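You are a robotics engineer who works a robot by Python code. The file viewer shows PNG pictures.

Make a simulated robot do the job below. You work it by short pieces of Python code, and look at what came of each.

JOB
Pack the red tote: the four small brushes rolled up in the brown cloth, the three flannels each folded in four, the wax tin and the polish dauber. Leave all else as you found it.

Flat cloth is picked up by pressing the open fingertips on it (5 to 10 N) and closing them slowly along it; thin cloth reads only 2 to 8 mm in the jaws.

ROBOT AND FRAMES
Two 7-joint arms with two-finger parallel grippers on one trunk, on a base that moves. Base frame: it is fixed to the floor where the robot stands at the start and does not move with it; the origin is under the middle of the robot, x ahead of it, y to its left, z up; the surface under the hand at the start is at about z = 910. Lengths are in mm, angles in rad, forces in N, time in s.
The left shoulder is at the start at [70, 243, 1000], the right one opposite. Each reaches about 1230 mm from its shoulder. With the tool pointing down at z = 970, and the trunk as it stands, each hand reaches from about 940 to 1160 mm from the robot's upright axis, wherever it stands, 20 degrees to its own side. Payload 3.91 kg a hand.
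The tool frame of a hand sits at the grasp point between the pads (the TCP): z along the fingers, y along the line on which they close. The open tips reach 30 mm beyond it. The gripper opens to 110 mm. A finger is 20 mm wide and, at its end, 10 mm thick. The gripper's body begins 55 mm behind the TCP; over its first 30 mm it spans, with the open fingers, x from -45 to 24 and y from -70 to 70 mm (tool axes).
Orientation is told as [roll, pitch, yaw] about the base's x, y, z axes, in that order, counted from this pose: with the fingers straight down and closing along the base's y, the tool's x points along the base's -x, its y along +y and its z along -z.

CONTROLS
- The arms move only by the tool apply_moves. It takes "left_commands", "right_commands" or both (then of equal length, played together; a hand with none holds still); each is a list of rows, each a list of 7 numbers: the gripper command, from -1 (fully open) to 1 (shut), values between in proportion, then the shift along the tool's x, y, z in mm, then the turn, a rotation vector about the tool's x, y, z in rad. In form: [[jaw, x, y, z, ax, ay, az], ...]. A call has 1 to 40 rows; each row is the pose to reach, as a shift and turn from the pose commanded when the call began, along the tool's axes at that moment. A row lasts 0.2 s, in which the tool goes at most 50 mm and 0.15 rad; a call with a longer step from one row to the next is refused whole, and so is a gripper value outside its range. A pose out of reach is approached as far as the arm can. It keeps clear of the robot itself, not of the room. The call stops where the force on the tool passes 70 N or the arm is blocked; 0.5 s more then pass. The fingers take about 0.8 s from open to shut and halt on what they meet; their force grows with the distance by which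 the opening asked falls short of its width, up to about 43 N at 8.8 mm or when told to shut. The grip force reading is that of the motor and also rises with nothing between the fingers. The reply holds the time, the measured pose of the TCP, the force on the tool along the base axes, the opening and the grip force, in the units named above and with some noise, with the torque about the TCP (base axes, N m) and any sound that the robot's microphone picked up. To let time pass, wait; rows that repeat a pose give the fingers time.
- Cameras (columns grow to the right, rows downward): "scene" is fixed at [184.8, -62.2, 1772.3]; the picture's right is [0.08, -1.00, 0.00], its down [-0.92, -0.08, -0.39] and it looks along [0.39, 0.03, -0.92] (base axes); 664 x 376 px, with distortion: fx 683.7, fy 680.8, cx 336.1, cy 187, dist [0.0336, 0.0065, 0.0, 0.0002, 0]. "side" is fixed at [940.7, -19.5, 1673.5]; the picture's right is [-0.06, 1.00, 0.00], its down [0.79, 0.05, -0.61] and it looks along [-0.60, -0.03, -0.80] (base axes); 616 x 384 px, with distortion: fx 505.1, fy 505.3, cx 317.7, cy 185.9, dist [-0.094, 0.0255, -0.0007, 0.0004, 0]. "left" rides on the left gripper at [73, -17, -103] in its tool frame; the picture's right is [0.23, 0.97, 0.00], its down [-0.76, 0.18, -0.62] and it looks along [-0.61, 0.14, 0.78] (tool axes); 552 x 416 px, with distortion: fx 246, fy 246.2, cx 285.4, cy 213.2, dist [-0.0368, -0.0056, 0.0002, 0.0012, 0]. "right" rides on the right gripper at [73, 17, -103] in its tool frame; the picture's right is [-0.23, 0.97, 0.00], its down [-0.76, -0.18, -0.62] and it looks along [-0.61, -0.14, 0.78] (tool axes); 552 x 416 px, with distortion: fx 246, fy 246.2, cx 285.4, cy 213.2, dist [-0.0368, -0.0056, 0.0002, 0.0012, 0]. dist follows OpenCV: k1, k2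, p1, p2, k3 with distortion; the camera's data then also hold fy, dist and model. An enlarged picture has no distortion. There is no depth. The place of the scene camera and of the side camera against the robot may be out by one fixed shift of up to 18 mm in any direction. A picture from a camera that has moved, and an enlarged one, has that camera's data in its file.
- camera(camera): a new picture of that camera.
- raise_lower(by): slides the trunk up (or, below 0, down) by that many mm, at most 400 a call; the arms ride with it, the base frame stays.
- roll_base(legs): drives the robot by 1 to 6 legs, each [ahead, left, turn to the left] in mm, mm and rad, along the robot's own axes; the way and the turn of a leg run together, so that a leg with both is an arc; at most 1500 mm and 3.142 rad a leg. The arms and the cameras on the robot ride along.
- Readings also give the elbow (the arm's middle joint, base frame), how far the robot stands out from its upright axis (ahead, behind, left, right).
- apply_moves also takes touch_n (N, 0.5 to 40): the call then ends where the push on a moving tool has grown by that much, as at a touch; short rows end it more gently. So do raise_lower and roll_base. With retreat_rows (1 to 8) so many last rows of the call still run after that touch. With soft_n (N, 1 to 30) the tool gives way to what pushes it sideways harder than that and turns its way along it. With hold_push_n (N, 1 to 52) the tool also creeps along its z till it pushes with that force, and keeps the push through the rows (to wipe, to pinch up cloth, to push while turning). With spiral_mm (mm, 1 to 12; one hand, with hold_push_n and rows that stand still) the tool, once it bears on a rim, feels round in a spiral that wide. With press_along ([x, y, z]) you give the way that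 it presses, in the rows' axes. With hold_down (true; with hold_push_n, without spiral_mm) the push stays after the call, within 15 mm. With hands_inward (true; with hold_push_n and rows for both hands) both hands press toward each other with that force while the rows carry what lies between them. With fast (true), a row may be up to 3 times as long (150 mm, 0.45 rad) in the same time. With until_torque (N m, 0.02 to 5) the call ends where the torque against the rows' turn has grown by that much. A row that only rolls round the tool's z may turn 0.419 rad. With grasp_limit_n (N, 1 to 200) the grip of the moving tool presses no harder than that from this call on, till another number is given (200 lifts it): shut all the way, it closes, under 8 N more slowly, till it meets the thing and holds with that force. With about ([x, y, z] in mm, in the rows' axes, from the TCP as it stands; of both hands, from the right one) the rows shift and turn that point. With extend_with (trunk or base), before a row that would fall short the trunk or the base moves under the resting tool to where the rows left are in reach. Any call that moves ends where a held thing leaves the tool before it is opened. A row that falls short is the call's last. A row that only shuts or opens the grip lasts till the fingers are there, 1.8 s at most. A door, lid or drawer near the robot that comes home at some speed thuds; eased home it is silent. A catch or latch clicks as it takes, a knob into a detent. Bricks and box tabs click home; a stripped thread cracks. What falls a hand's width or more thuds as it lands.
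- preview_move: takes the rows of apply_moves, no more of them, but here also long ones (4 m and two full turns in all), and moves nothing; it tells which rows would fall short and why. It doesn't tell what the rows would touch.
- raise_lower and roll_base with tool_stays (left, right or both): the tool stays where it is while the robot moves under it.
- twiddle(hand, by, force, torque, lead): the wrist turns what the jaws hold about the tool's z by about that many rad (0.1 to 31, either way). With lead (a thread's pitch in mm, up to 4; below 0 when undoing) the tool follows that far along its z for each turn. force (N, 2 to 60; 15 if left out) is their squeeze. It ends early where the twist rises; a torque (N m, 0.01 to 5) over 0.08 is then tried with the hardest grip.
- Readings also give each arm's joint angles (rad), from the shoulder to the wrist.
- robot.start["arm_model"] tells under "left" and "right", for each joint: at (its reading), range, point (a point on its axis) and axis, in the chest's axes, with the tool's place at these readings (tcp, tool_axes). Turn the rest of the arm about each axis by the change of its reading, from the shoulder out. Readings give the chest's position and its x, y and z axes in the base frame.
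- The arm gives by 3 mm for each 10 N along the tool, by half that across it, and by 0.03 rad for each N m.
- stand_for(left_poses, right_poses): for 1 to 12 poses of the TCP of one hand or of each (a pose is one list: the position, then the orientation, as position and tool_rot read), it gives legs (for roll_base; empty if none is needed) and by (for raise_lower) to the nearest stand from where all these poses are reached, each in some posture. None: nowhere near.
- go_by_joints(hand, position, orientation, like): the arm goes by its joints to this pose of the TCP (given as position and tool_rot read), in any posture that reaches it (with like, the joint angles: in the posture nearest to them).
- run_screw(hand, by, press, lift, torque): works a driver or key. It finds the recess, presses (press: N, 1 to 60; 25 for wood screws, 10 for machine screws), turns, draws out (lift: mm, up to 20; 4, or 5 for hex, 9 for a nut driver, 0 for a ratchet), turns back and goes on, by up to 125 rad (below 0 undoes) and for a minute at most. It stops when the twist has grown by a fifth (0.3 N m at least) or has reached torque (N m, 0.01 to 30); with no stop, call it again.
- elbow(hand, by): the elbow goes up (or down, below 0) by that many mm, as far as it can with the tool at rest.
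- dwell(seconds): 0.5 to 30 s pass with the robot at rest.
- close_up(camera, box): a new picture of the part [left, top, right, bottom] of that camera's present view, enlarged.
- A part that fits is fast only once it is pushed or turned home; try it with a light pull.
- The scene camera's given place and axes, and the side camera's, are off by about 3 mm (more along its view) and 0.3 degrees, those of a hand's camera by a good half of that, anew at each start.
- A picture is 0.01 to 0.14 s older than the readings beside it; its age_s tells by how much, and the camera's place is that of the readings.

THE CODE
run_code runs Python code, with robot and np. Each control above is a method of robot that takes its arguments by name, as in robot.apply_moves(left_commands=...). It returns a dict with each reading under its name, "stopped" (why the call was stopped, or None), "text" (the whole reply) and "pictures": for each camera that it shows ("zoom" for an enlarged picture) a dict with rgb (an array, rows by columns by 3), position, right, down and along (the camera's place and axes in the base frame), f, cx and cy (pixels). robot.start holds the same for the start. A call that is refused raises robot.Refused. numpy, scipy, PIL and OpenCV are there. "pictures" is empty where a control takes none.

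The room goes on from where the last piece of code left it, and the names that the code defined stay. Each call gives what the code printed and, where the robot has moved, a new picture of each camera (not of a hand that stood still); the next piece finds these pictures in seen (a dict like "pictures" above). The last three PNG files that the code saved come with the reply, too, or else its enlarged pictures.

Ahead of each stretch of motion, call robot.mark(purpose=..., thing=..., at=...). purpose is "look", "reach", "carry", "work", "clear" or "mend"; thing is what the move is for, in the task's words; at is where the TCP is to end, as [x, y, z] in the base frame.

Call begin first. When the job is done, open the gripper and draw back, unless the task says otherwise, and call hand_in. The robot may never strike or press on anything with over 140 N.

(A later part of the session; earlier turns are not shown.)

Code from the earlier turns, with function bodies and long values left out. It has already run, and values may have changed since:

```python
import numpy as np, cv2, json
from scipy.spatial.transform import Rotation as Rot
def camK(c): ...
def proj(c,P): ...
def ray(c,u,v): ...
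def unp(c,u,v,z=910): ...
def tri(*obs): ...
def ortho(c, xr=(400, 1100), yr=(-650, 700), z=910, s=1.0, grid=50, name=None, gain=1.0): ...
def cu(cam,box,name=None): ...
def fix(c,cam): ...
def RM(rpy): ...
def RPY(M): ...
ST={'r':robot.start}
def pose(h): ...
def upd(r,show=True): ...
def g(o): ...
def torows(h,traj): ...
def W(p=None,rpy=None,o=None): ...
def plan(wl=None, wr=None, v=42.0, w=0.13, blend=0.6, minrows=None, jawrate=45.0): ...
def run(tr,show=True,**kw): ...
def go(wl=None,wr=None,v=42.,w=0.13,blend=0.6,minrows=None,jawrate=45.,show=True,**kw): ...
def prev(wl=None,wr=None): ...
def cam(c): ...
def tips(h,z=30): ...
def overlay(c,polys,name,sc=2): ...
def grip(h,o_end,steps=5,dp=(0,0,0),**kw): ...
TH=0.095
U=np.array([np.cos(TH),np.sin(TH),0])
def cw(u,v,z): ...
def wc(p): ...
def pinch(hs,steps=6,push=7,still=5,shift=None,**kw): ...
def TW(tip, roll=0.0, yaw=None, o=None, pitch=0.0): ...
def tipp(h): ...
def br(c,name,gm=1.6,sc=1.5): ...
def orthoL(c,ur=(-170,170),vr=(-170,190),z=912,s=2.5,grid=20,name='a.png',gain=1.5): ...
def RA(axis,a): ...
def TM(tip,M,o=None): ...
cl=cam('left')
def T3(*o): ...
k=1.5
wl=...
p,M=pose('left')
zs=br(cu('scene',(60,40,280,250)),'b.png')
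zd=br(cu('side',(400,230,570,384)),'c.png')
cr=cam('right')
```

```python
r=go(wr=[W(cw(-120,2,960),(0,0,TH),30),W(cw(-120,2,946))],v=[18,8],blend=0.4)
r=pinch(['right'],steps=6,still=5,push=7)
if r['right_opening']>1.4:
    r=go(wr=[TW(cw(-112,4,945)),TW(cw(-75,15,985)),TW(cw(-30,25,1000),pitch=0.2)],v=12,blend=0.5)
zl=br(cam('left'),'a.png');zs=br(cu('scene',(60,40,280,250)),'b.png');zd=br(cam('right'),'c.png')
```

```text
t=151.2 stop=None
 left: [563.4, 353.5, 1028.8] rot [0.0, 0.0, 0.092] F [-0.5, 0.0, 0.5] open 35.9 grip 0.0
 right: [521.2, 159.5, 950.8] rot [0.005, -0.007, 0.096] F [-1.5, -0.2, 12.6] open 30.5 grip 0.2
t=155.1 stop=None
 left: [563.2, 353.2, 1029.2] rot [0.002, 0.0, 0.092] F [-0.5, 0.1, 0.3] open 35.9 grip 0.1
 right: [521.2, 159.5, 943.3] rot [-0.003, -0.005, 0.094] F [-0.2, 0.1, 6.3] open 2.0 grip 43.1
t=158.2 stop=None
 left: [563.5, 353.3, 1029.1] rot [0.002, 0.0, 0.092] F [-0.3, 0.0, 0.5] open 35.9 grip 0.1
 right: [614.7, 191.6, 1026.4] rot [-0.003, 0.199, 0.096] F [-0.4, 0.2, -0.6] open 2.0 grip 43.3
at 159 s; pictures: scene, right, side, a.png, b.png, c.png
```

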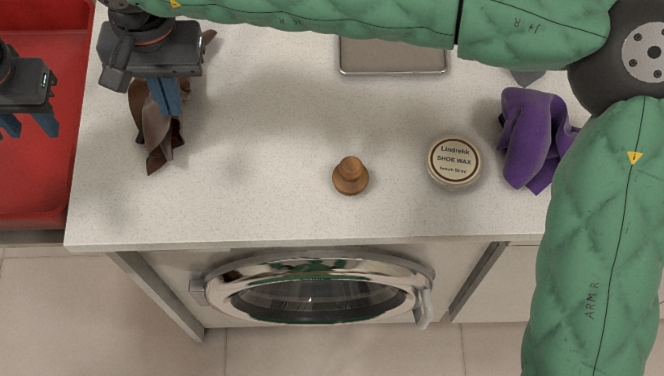

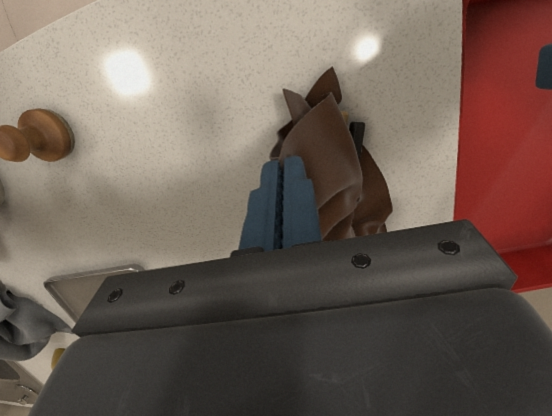

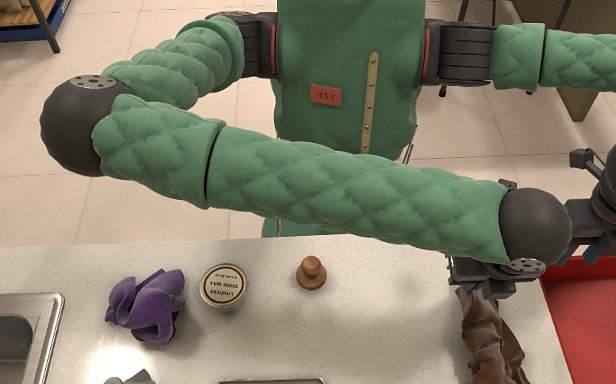

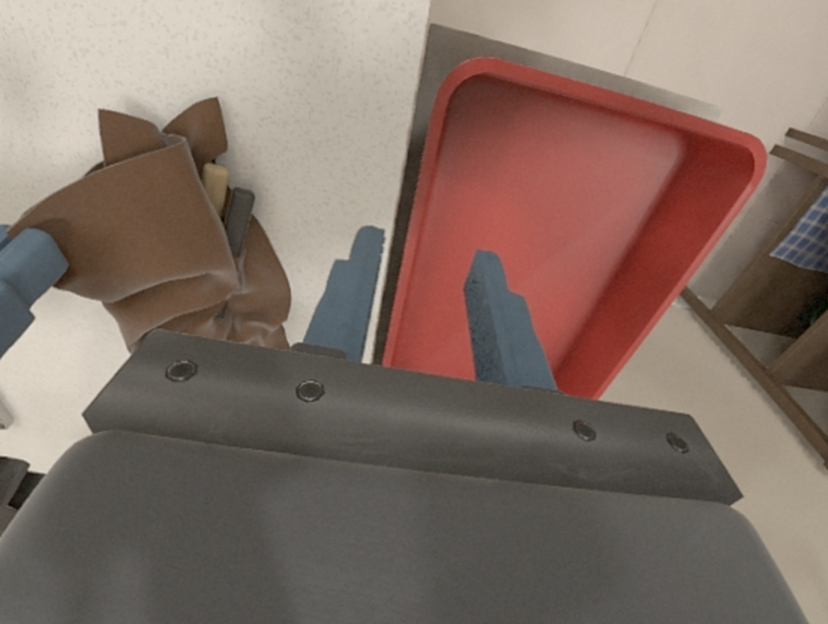

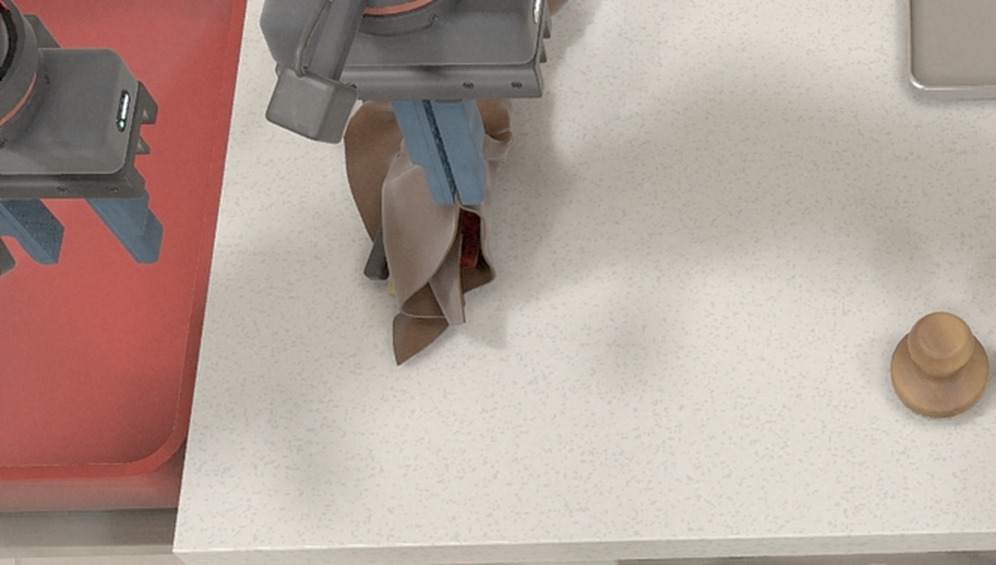

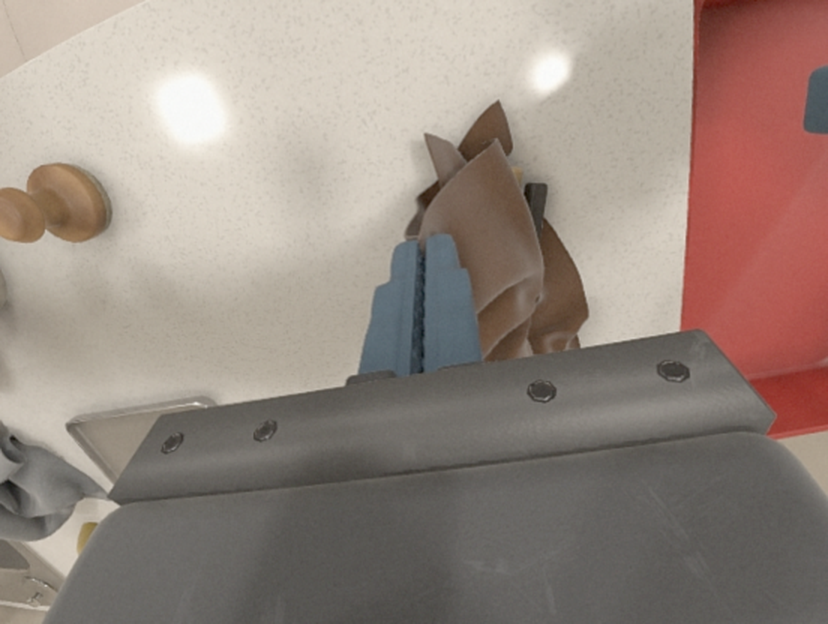

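```python
zs=fix(br(cu('scene',(120,100,210,185)),'a.png',1.8),'scene'); zl=br(cu('left',(50,50,210,220)),'b.png',1.8); zr=br(cu('right',(260,55,400,200)),'c.png',1.8)
```

```text
at 159 s; pictures: a.png, b.png, c.png
```

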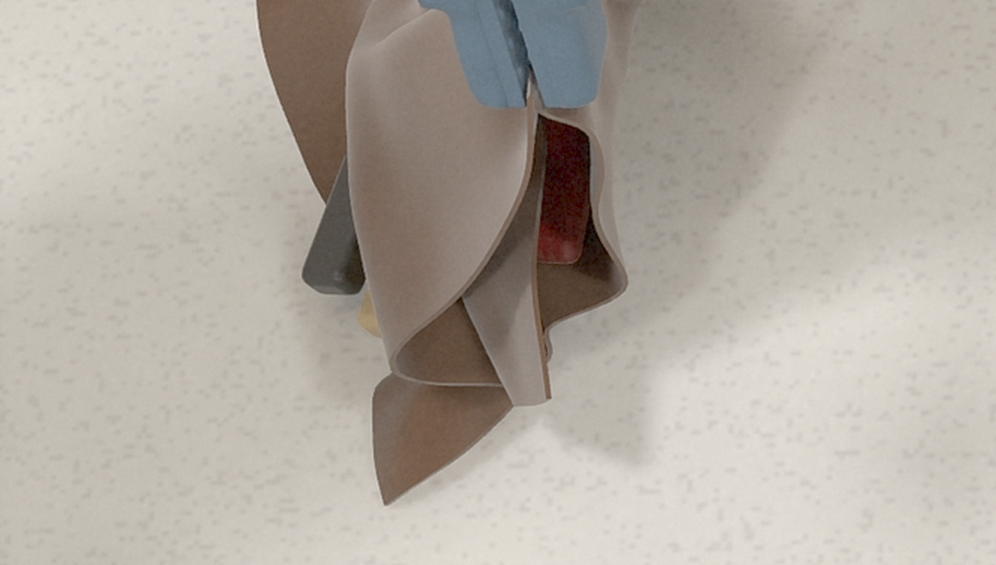

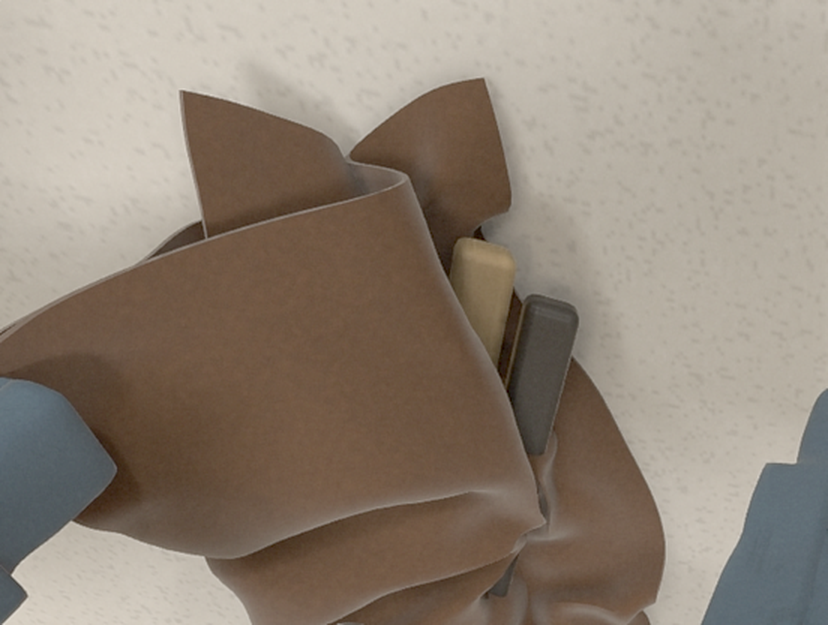

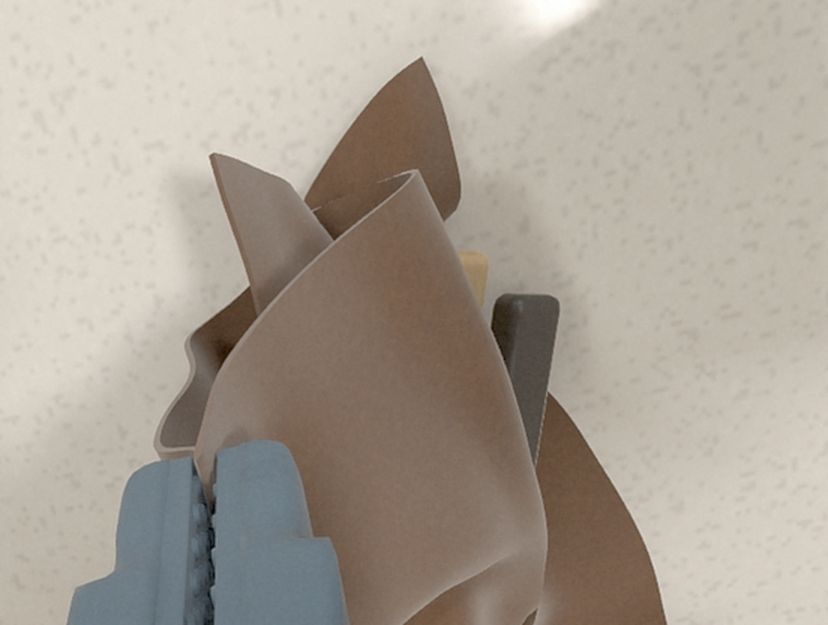

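```python
print('black end',T3((zs,333/k,280/k),(zl,552/k,305/k),(zr,527/k,300/k)))
print('tan end',T3((zl,485/k,245/k),(zr,470/k,253/k)))
r=go(wr=[TW(cw(-40,0,992),0.5,pitch=0.1),TW(cw(-50,-35,975),0.95)],wl=[W(cw(-65,180,1025)),W(cw(-70,150,1015),o=36)],v=14,w=0.12,blend=0.5)
zs=fix(br(cu('scene',(120,70,260,200)),'a.png',1.8),'scene'); zl=br(cu('left',(50,50,300,250)),'b.png',1.8); zr=br(cu('right',(200,40,400,240)),'c.png',1.8)
```

```text
black end (array([-36.1,  85.2, 917.6]), array([0.2, 1.1, 1.2]))
tan end (array([-49.2,  73.9, 923.8]), array([0.1, 0.1]))
t=161.5 stop=None
 left: [557.1, 312.4, 1015.1] rot [0.0, 0.0, 0.092] F [-0.2, 0.2, 0.2] open 35.9 grip 0.0
 right: [597.1, 105.5, 992.4] rot [0.951, 0.005, 0.091] F [1.1, -0.3, 1.8] open 2.0 grip 43.3
at 162 s; pictures: scene, right, left, side, a.png, b.png, c.png
```

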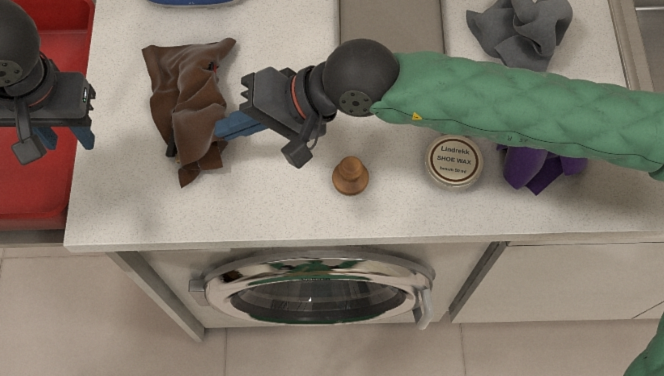

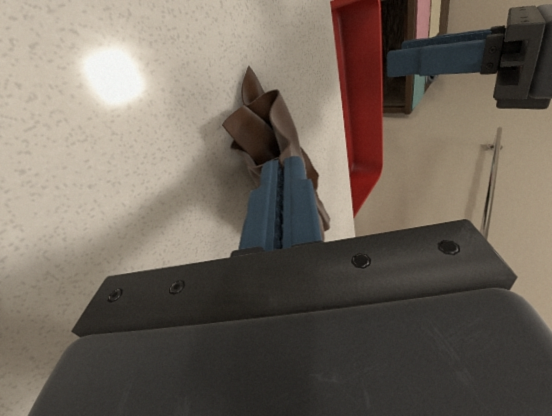

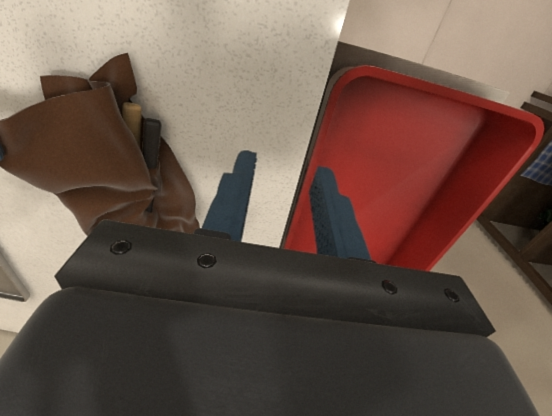

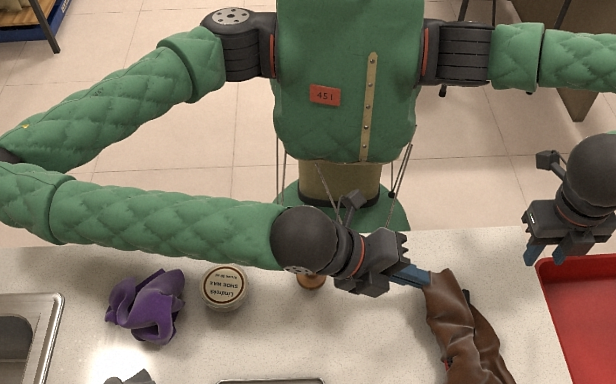

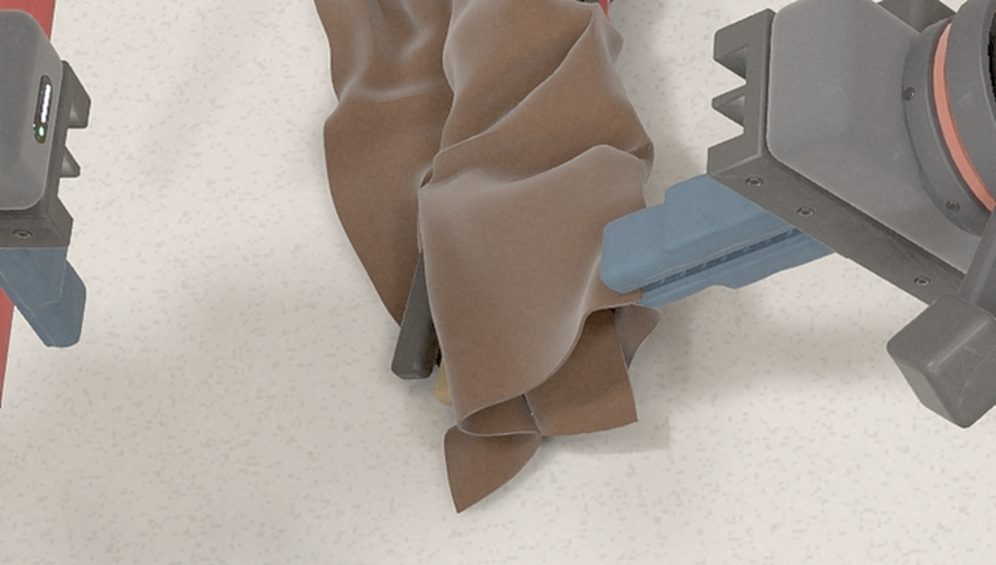

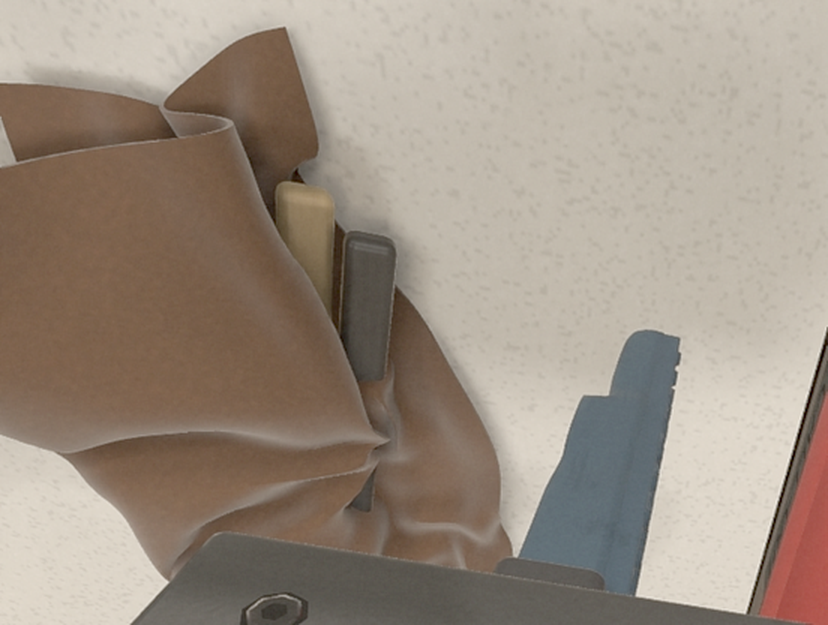

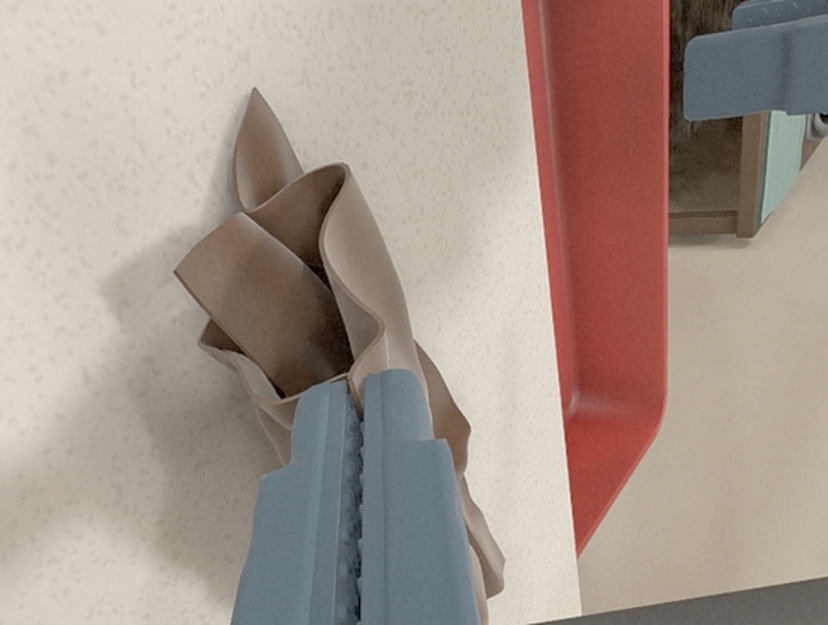

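```python
print('black end',T3((zs,413/k,368/k),(zl,370/k,241/k)))
print('black band',wc(unp(zl,363/k,379/k,921)),wc(unp(zl,370/k,241/k,921)))
print('tan end',wc(unp(zl,305/k,191/k,922)),wc(unp(zs,447/k,395/k,922)), 'tan far',wc(unp(zl,312/k,270/k,922)))
print('lobe tip',T3((zs,460/k,425/k),(zl,231/k,122/k),(zr,343/k,165/k)))
print('apex',T3((zs,540/k,437/k),(zl,163/k,107/k),(zr,243/k,212/k)))
print('corner',T3((zs,458/k,512/k),(zl,285/k,28/k),(zr,254/k,88/k)))
orthoL(zl,ur=(-110,60),vr=(-40,120),z=921,s=5,grid=10,name='a.png');orthoL(zs,ur=(-110,60),vr=(-40,120),z=921,s=5,grid=10,name='b.png');
```

```text
black end (array([-54.8,  41.7, 915.8]), array([0.4, 0.4]))
black band [-12.3  37.3 921. ] [-56.6  44.  921. ]
tan end [-66.6  29.4 922. ] [-67.9  28.5 922. ] tan far [-45.2  27.9 922. ]
lobe tip (array([-83.5,  21.4, 934.2]), array([0.8, 0.4, 0.6]))
apex (array([-80.6,  -1.7, 920.1]), array([1.4, 1.8, 0.4]))
corner (array([-102. ,   24.8,  909.6]), array([1. , 1.5, 0.5]))
at 162 s; pictures: a.png, b.png
```

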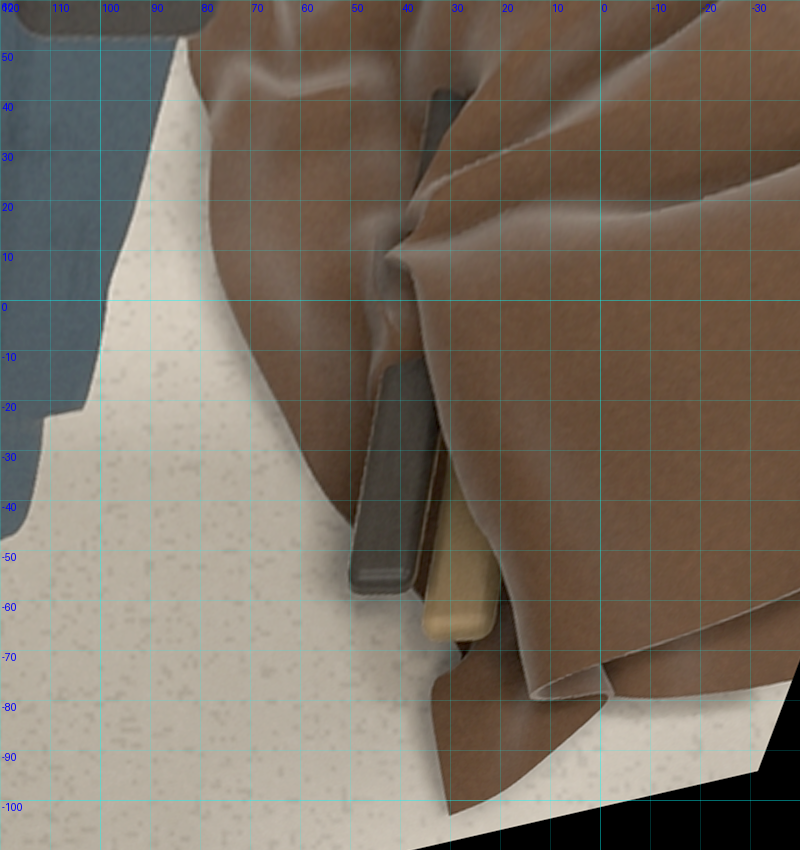

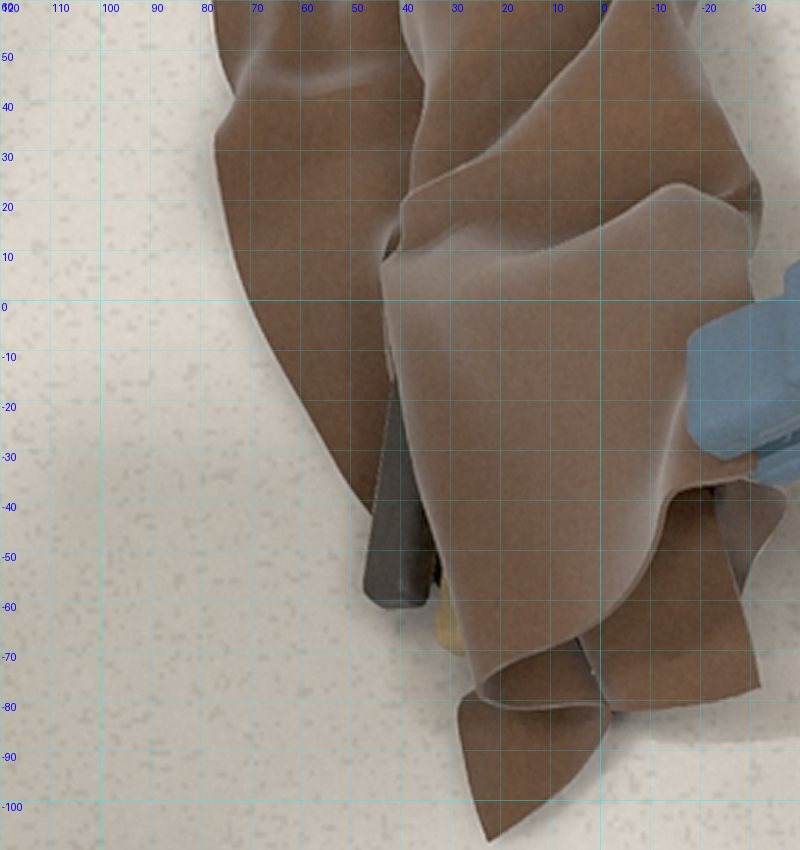

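```python
Y=TH-0.1
wl=[TW(cw(-60,75,950),-0.08,Y,36),TW(cw(-58,62,927),-0.08,Y),TW(cw(-58,37,926),-0.08,Y),TW(cw(-57,36,914.5),-0.08,Y),TW(cw(-49,35.5,914),-0.08,Y)]
q=robot.preview_move(left_commands=torows('left',[(a[0],a[1],36) for a in wl]));print(q['text'])
if 'every row is in reach' in q['text']:
    r=go(wl,v=[30,14,10,6,6],blend=0.25)
    zs=fix(br(cu('scene',(120,70,260,200)),'a.png',1.8),'scene'); zl=br(cu('left',(180,70,400,250)),'b.png',1.8); zr=br(cu('right',(200,40,400,240)),'c.png',1.8)
```

```text
every row is in reach
t=164.4 stop=None
 left: [588.3, 201.0, 947.5] rot [-0.086, 0.0, -0.005] F [-1.8, 0.2, 10.1] open 36.0 grip 0.4
 right: [596.5, 104.6, 992.4] rot [0.951, 0.005, 0.091] F [1.5, -0.5, 1.5] open 2.0 grip 43.0
at 165 s; pictures: scene, left, side, a.png, b.png, c.png
```

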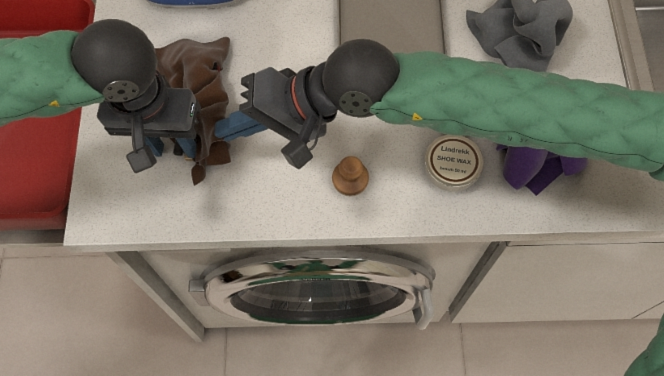

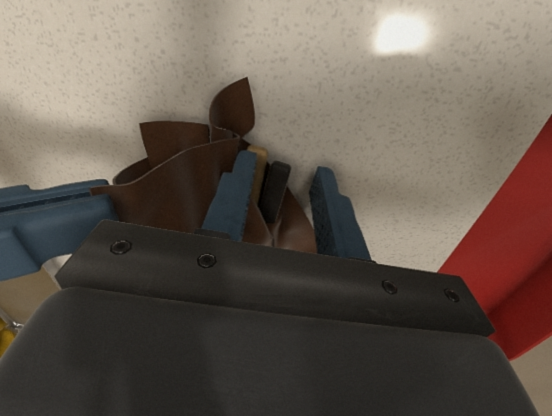

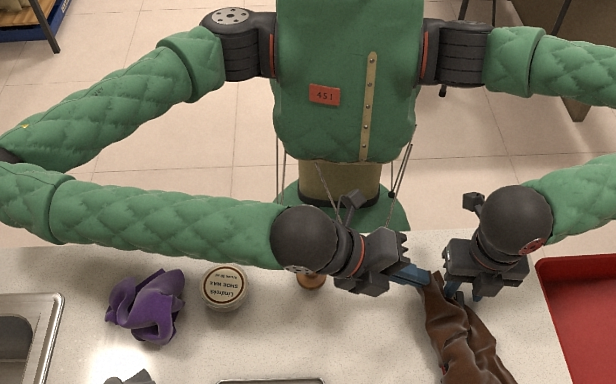

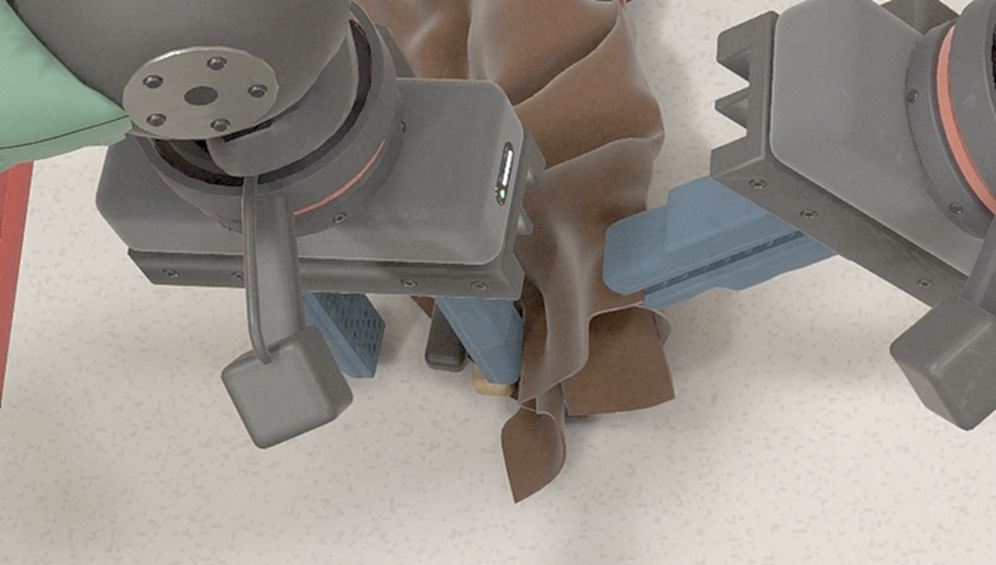

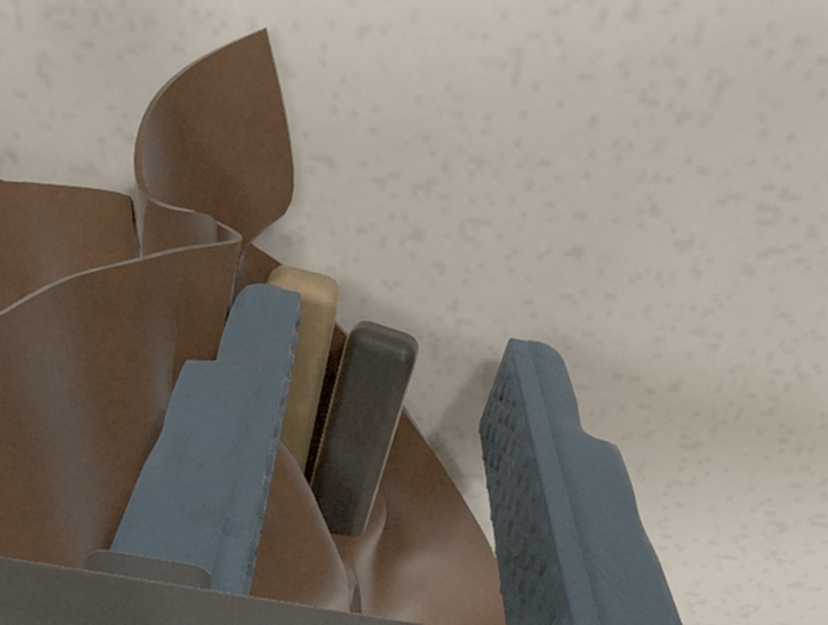

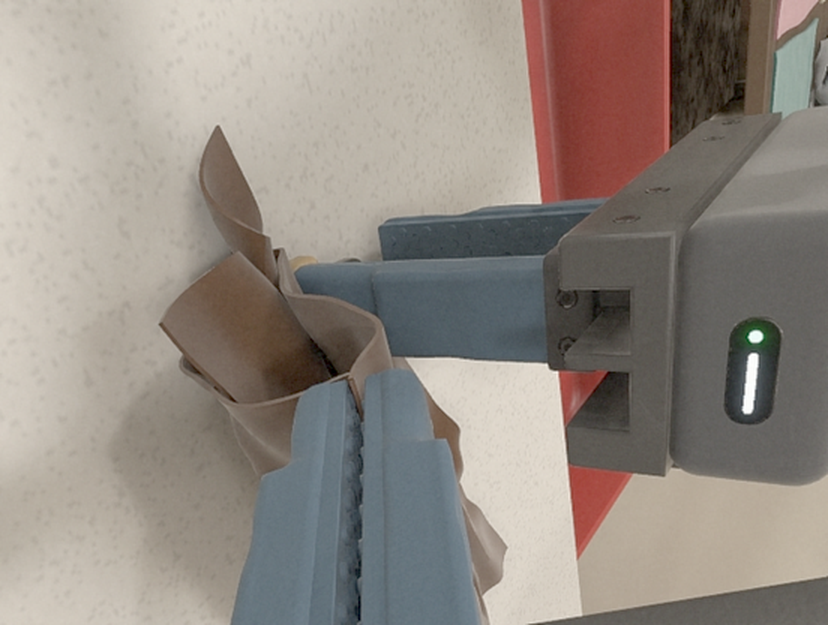

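```python
r=go(wr=[TW(cw(-25,-55,975),0.95),TW(cw(20,-70,975),0.95)],v=8,blend=0.3,touch_n=8)
zs=fix(br(cu('scene',(120,40,290,200)),'a.png',1.8),'scene'); zl=br(cu('left',(130,50,400,250)),'b.png',1.8); zr=br(cu('right',(200,0,450,240)),'c.png',1.8)
```

```text
t=169.3 stop=None
 left: [588.8, 201.0, 947.7] rot [-0.087, -0.002, -0.003] F [0.7, -0.6, 9.7] open 36.0 grip 0.7
 right: [669.1, 77.6, 992.4] rot [0.948, 0.0, 0.093] F [-0.2, 0.9, 0.1] open 2.0 grip 43.3
at 170 s; pictures: scene, right, side, a.png, b.png, c.png
```

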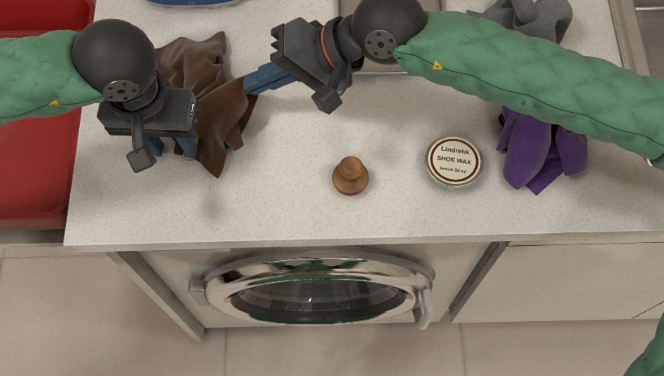

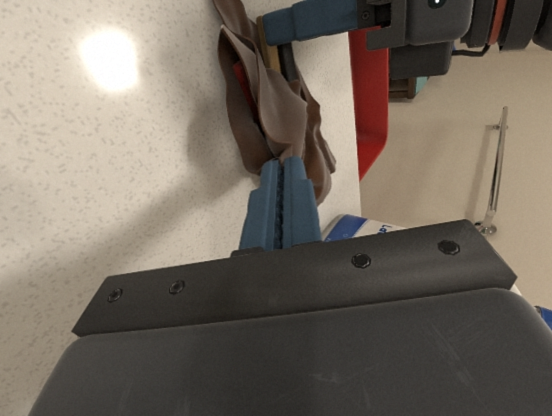

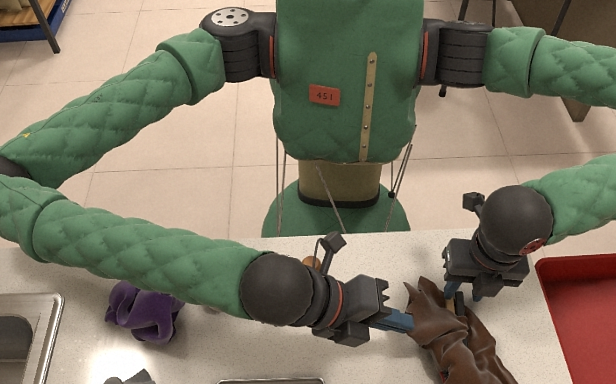

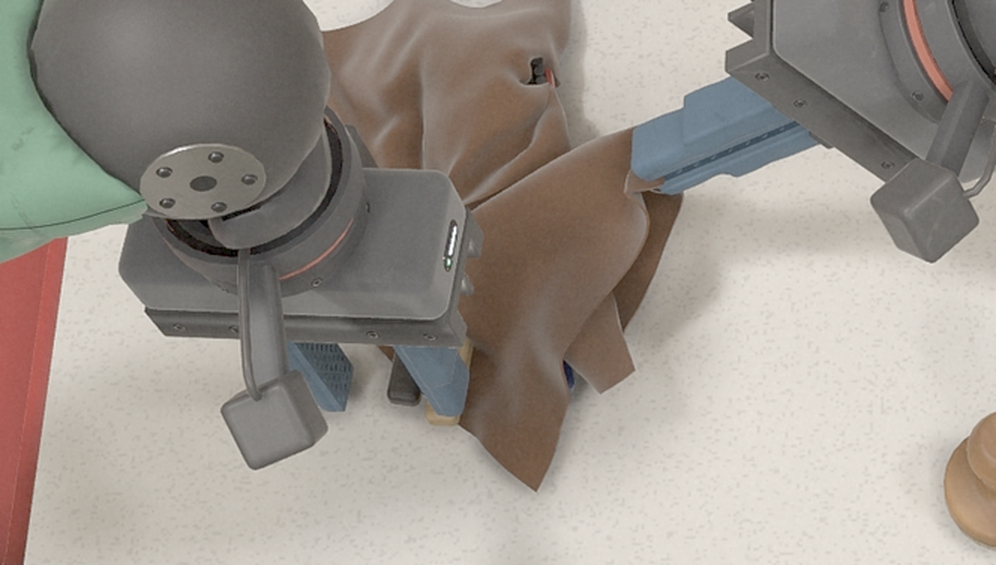

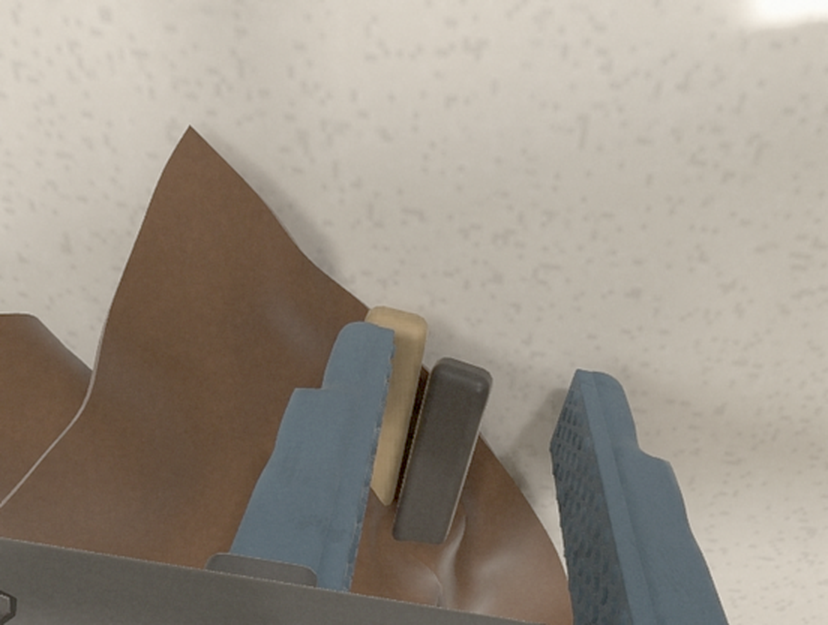

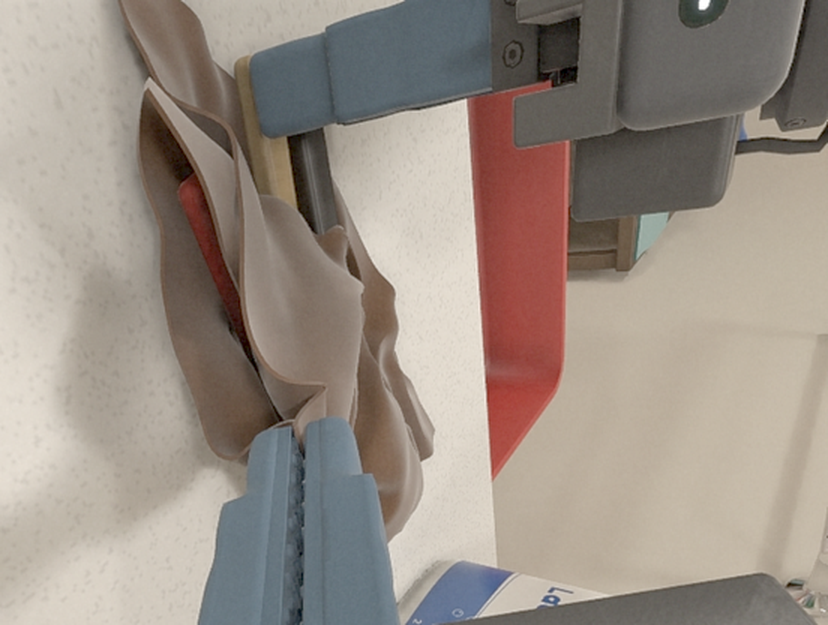

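```python
pts={'tanR':(367,315),'tanL':(426,322),'blkL':(491,377),'blkL2':(445,540)}
for n,p in pts.items(): print(n,wc(unp(zl,p[0]/k,p[1]/k,919)))
print(wc(tipp('left')))
t0=wc(tipp('left'))
wl=[TW(cw(t0[0],t0[1],925),-0.04,Y),TW(cw(-47,22,925),0,Y,42),TW(cw(-46,22,915),0,Y)]
r=go(wl,v=[5,7,5],blend=0.2)
zl=br(cu('left',(180,70,400,250)),'b.png',1.8)
```

```text
tanR [-61.2  11.2 919. ]
tanL [-61.7  22.8 919. ]
blkL [-52.2  37.  919. ]
blkL2 [ -7.3  32.1 919. ]
[-49.1  34.2 917.8]
t=175.5 stop=None
 left: [592.5, 186.3, 949.0] rot [-0.005, -0.005, -0.005] F [-0.9, 1.1, 18.7] open 40.9 grip 0.0
 right: [668.9, 76.9, 993.6] rot [0.949, -0.002, 0.092] F [1.0, -0.5, 1.4] open 2.0 grip 42.9
at 176 s; pictures: scene, left, side, b.png
```

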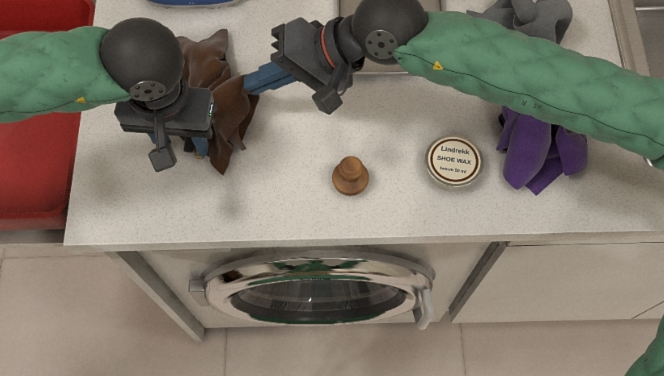

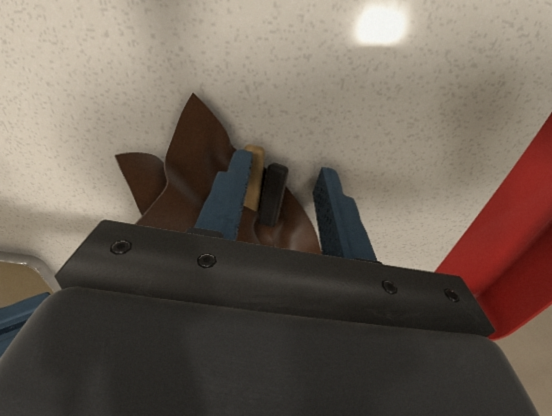

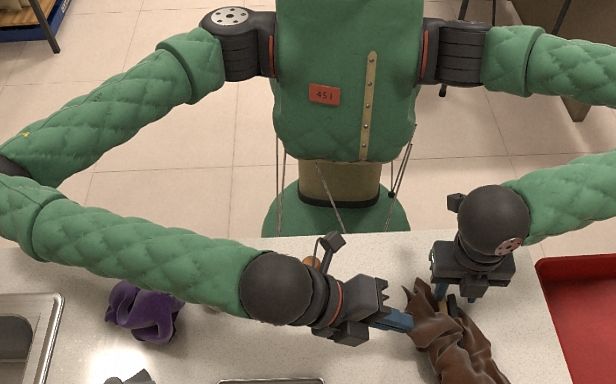

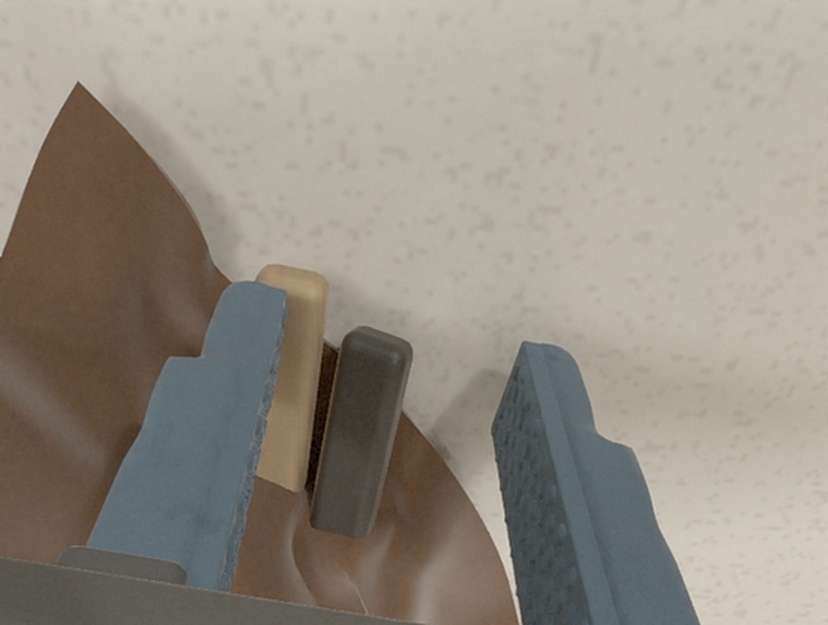

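```python
def torows(h,traj):
    p0,M0=pose(h); F=np.array(ST['r'][h+'_contact_force']); fz=F@M0[:,2]
    if abs(fz)>3.5: p0=p0-0.3*fz*M0[:,2]
    rows=[]
    for p,M,o in traj:
        rows.append([g(o),*(M0.T@(np.array(p)-p0)),*Rot.from_matrix(M0.T@M).as_rotvec()])
    return [[float(x) for x in r] for r in rows]
t0=wc(tipp('left'));print(t0)
r=go([TW(cw(t0[0],t0[1],938),0,Y,42),TW(cw(-44,11,938),0,Y,42)],v=8,blend=0.15)
zl=br(cu('left',(180,70,400,250)),'b.png',1.8)
T=tips('left'); overlay(zl,T+[[q-[0,0,q[2]-920] for q in t] for t in T],'b.png')
```

```text
[-46.5  21.7 919. ]
t=180.5 stop=None
 left: [597.1, 175.8, 965.7] rot [0.012, 0.002, -0.005] F [-0.3, -0.1, 0.5] open 41.0 grip 0.0
 right: [669.7, 76.6, 993.4] rot [0.949, -0.002, 0.092] F [1.0, -0.6, 1.8] open 2.0 grip 43.5
at 181 s; pictures: scene, left, side, b.png
```

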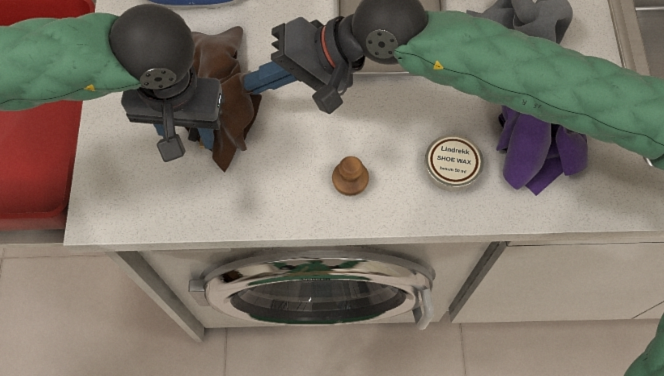

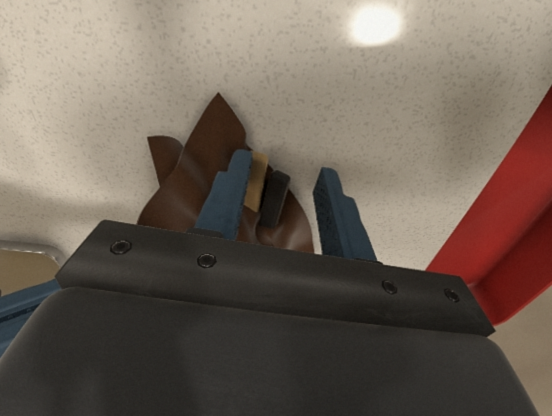

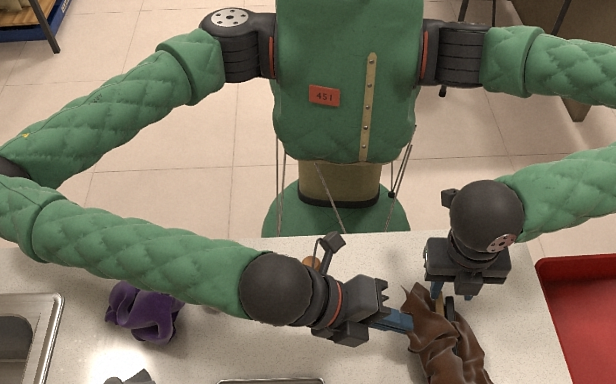

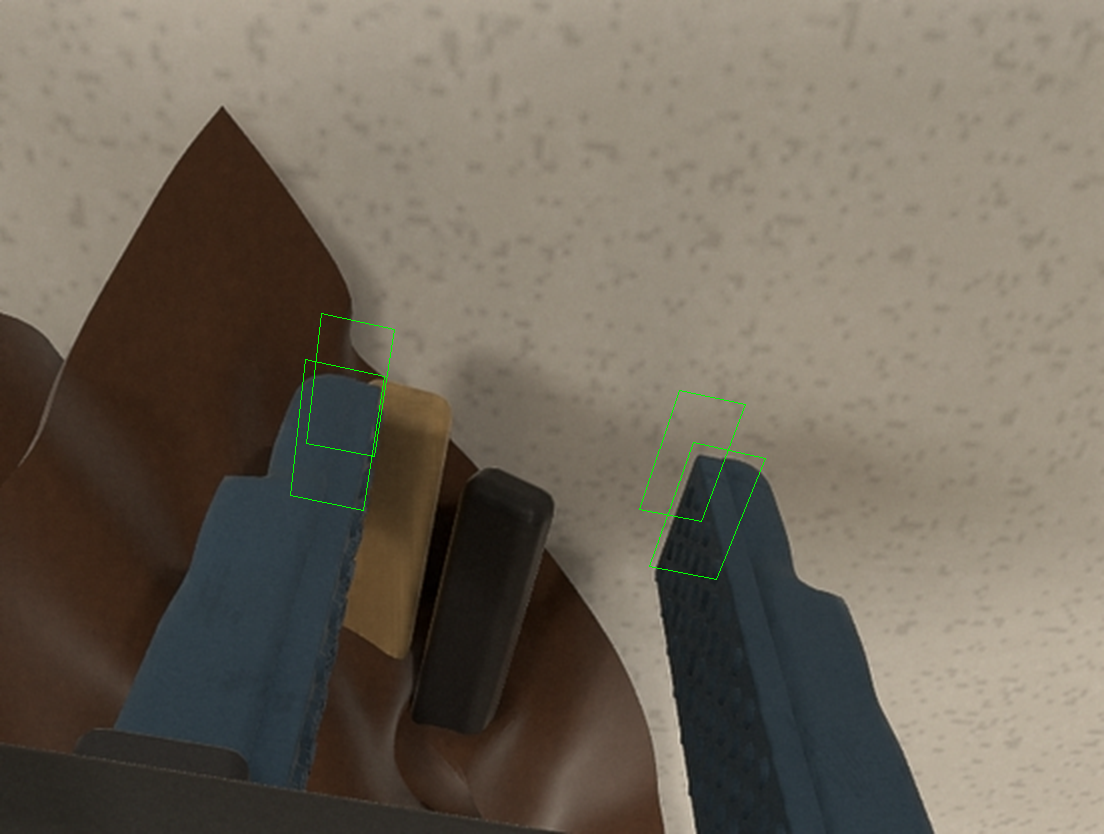

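```python
zr=br(cu('right',(200,0,360,140)),'a.png',1.8); zd=fix(br(cu('side',(410,270,500,340)),'c.png',1.8),'side'); zl=br(cu('left',(200,110,340,240)),'b.png',1.8)
```

```text
at 185 s; pictures: a.png, c.png, b.png
```

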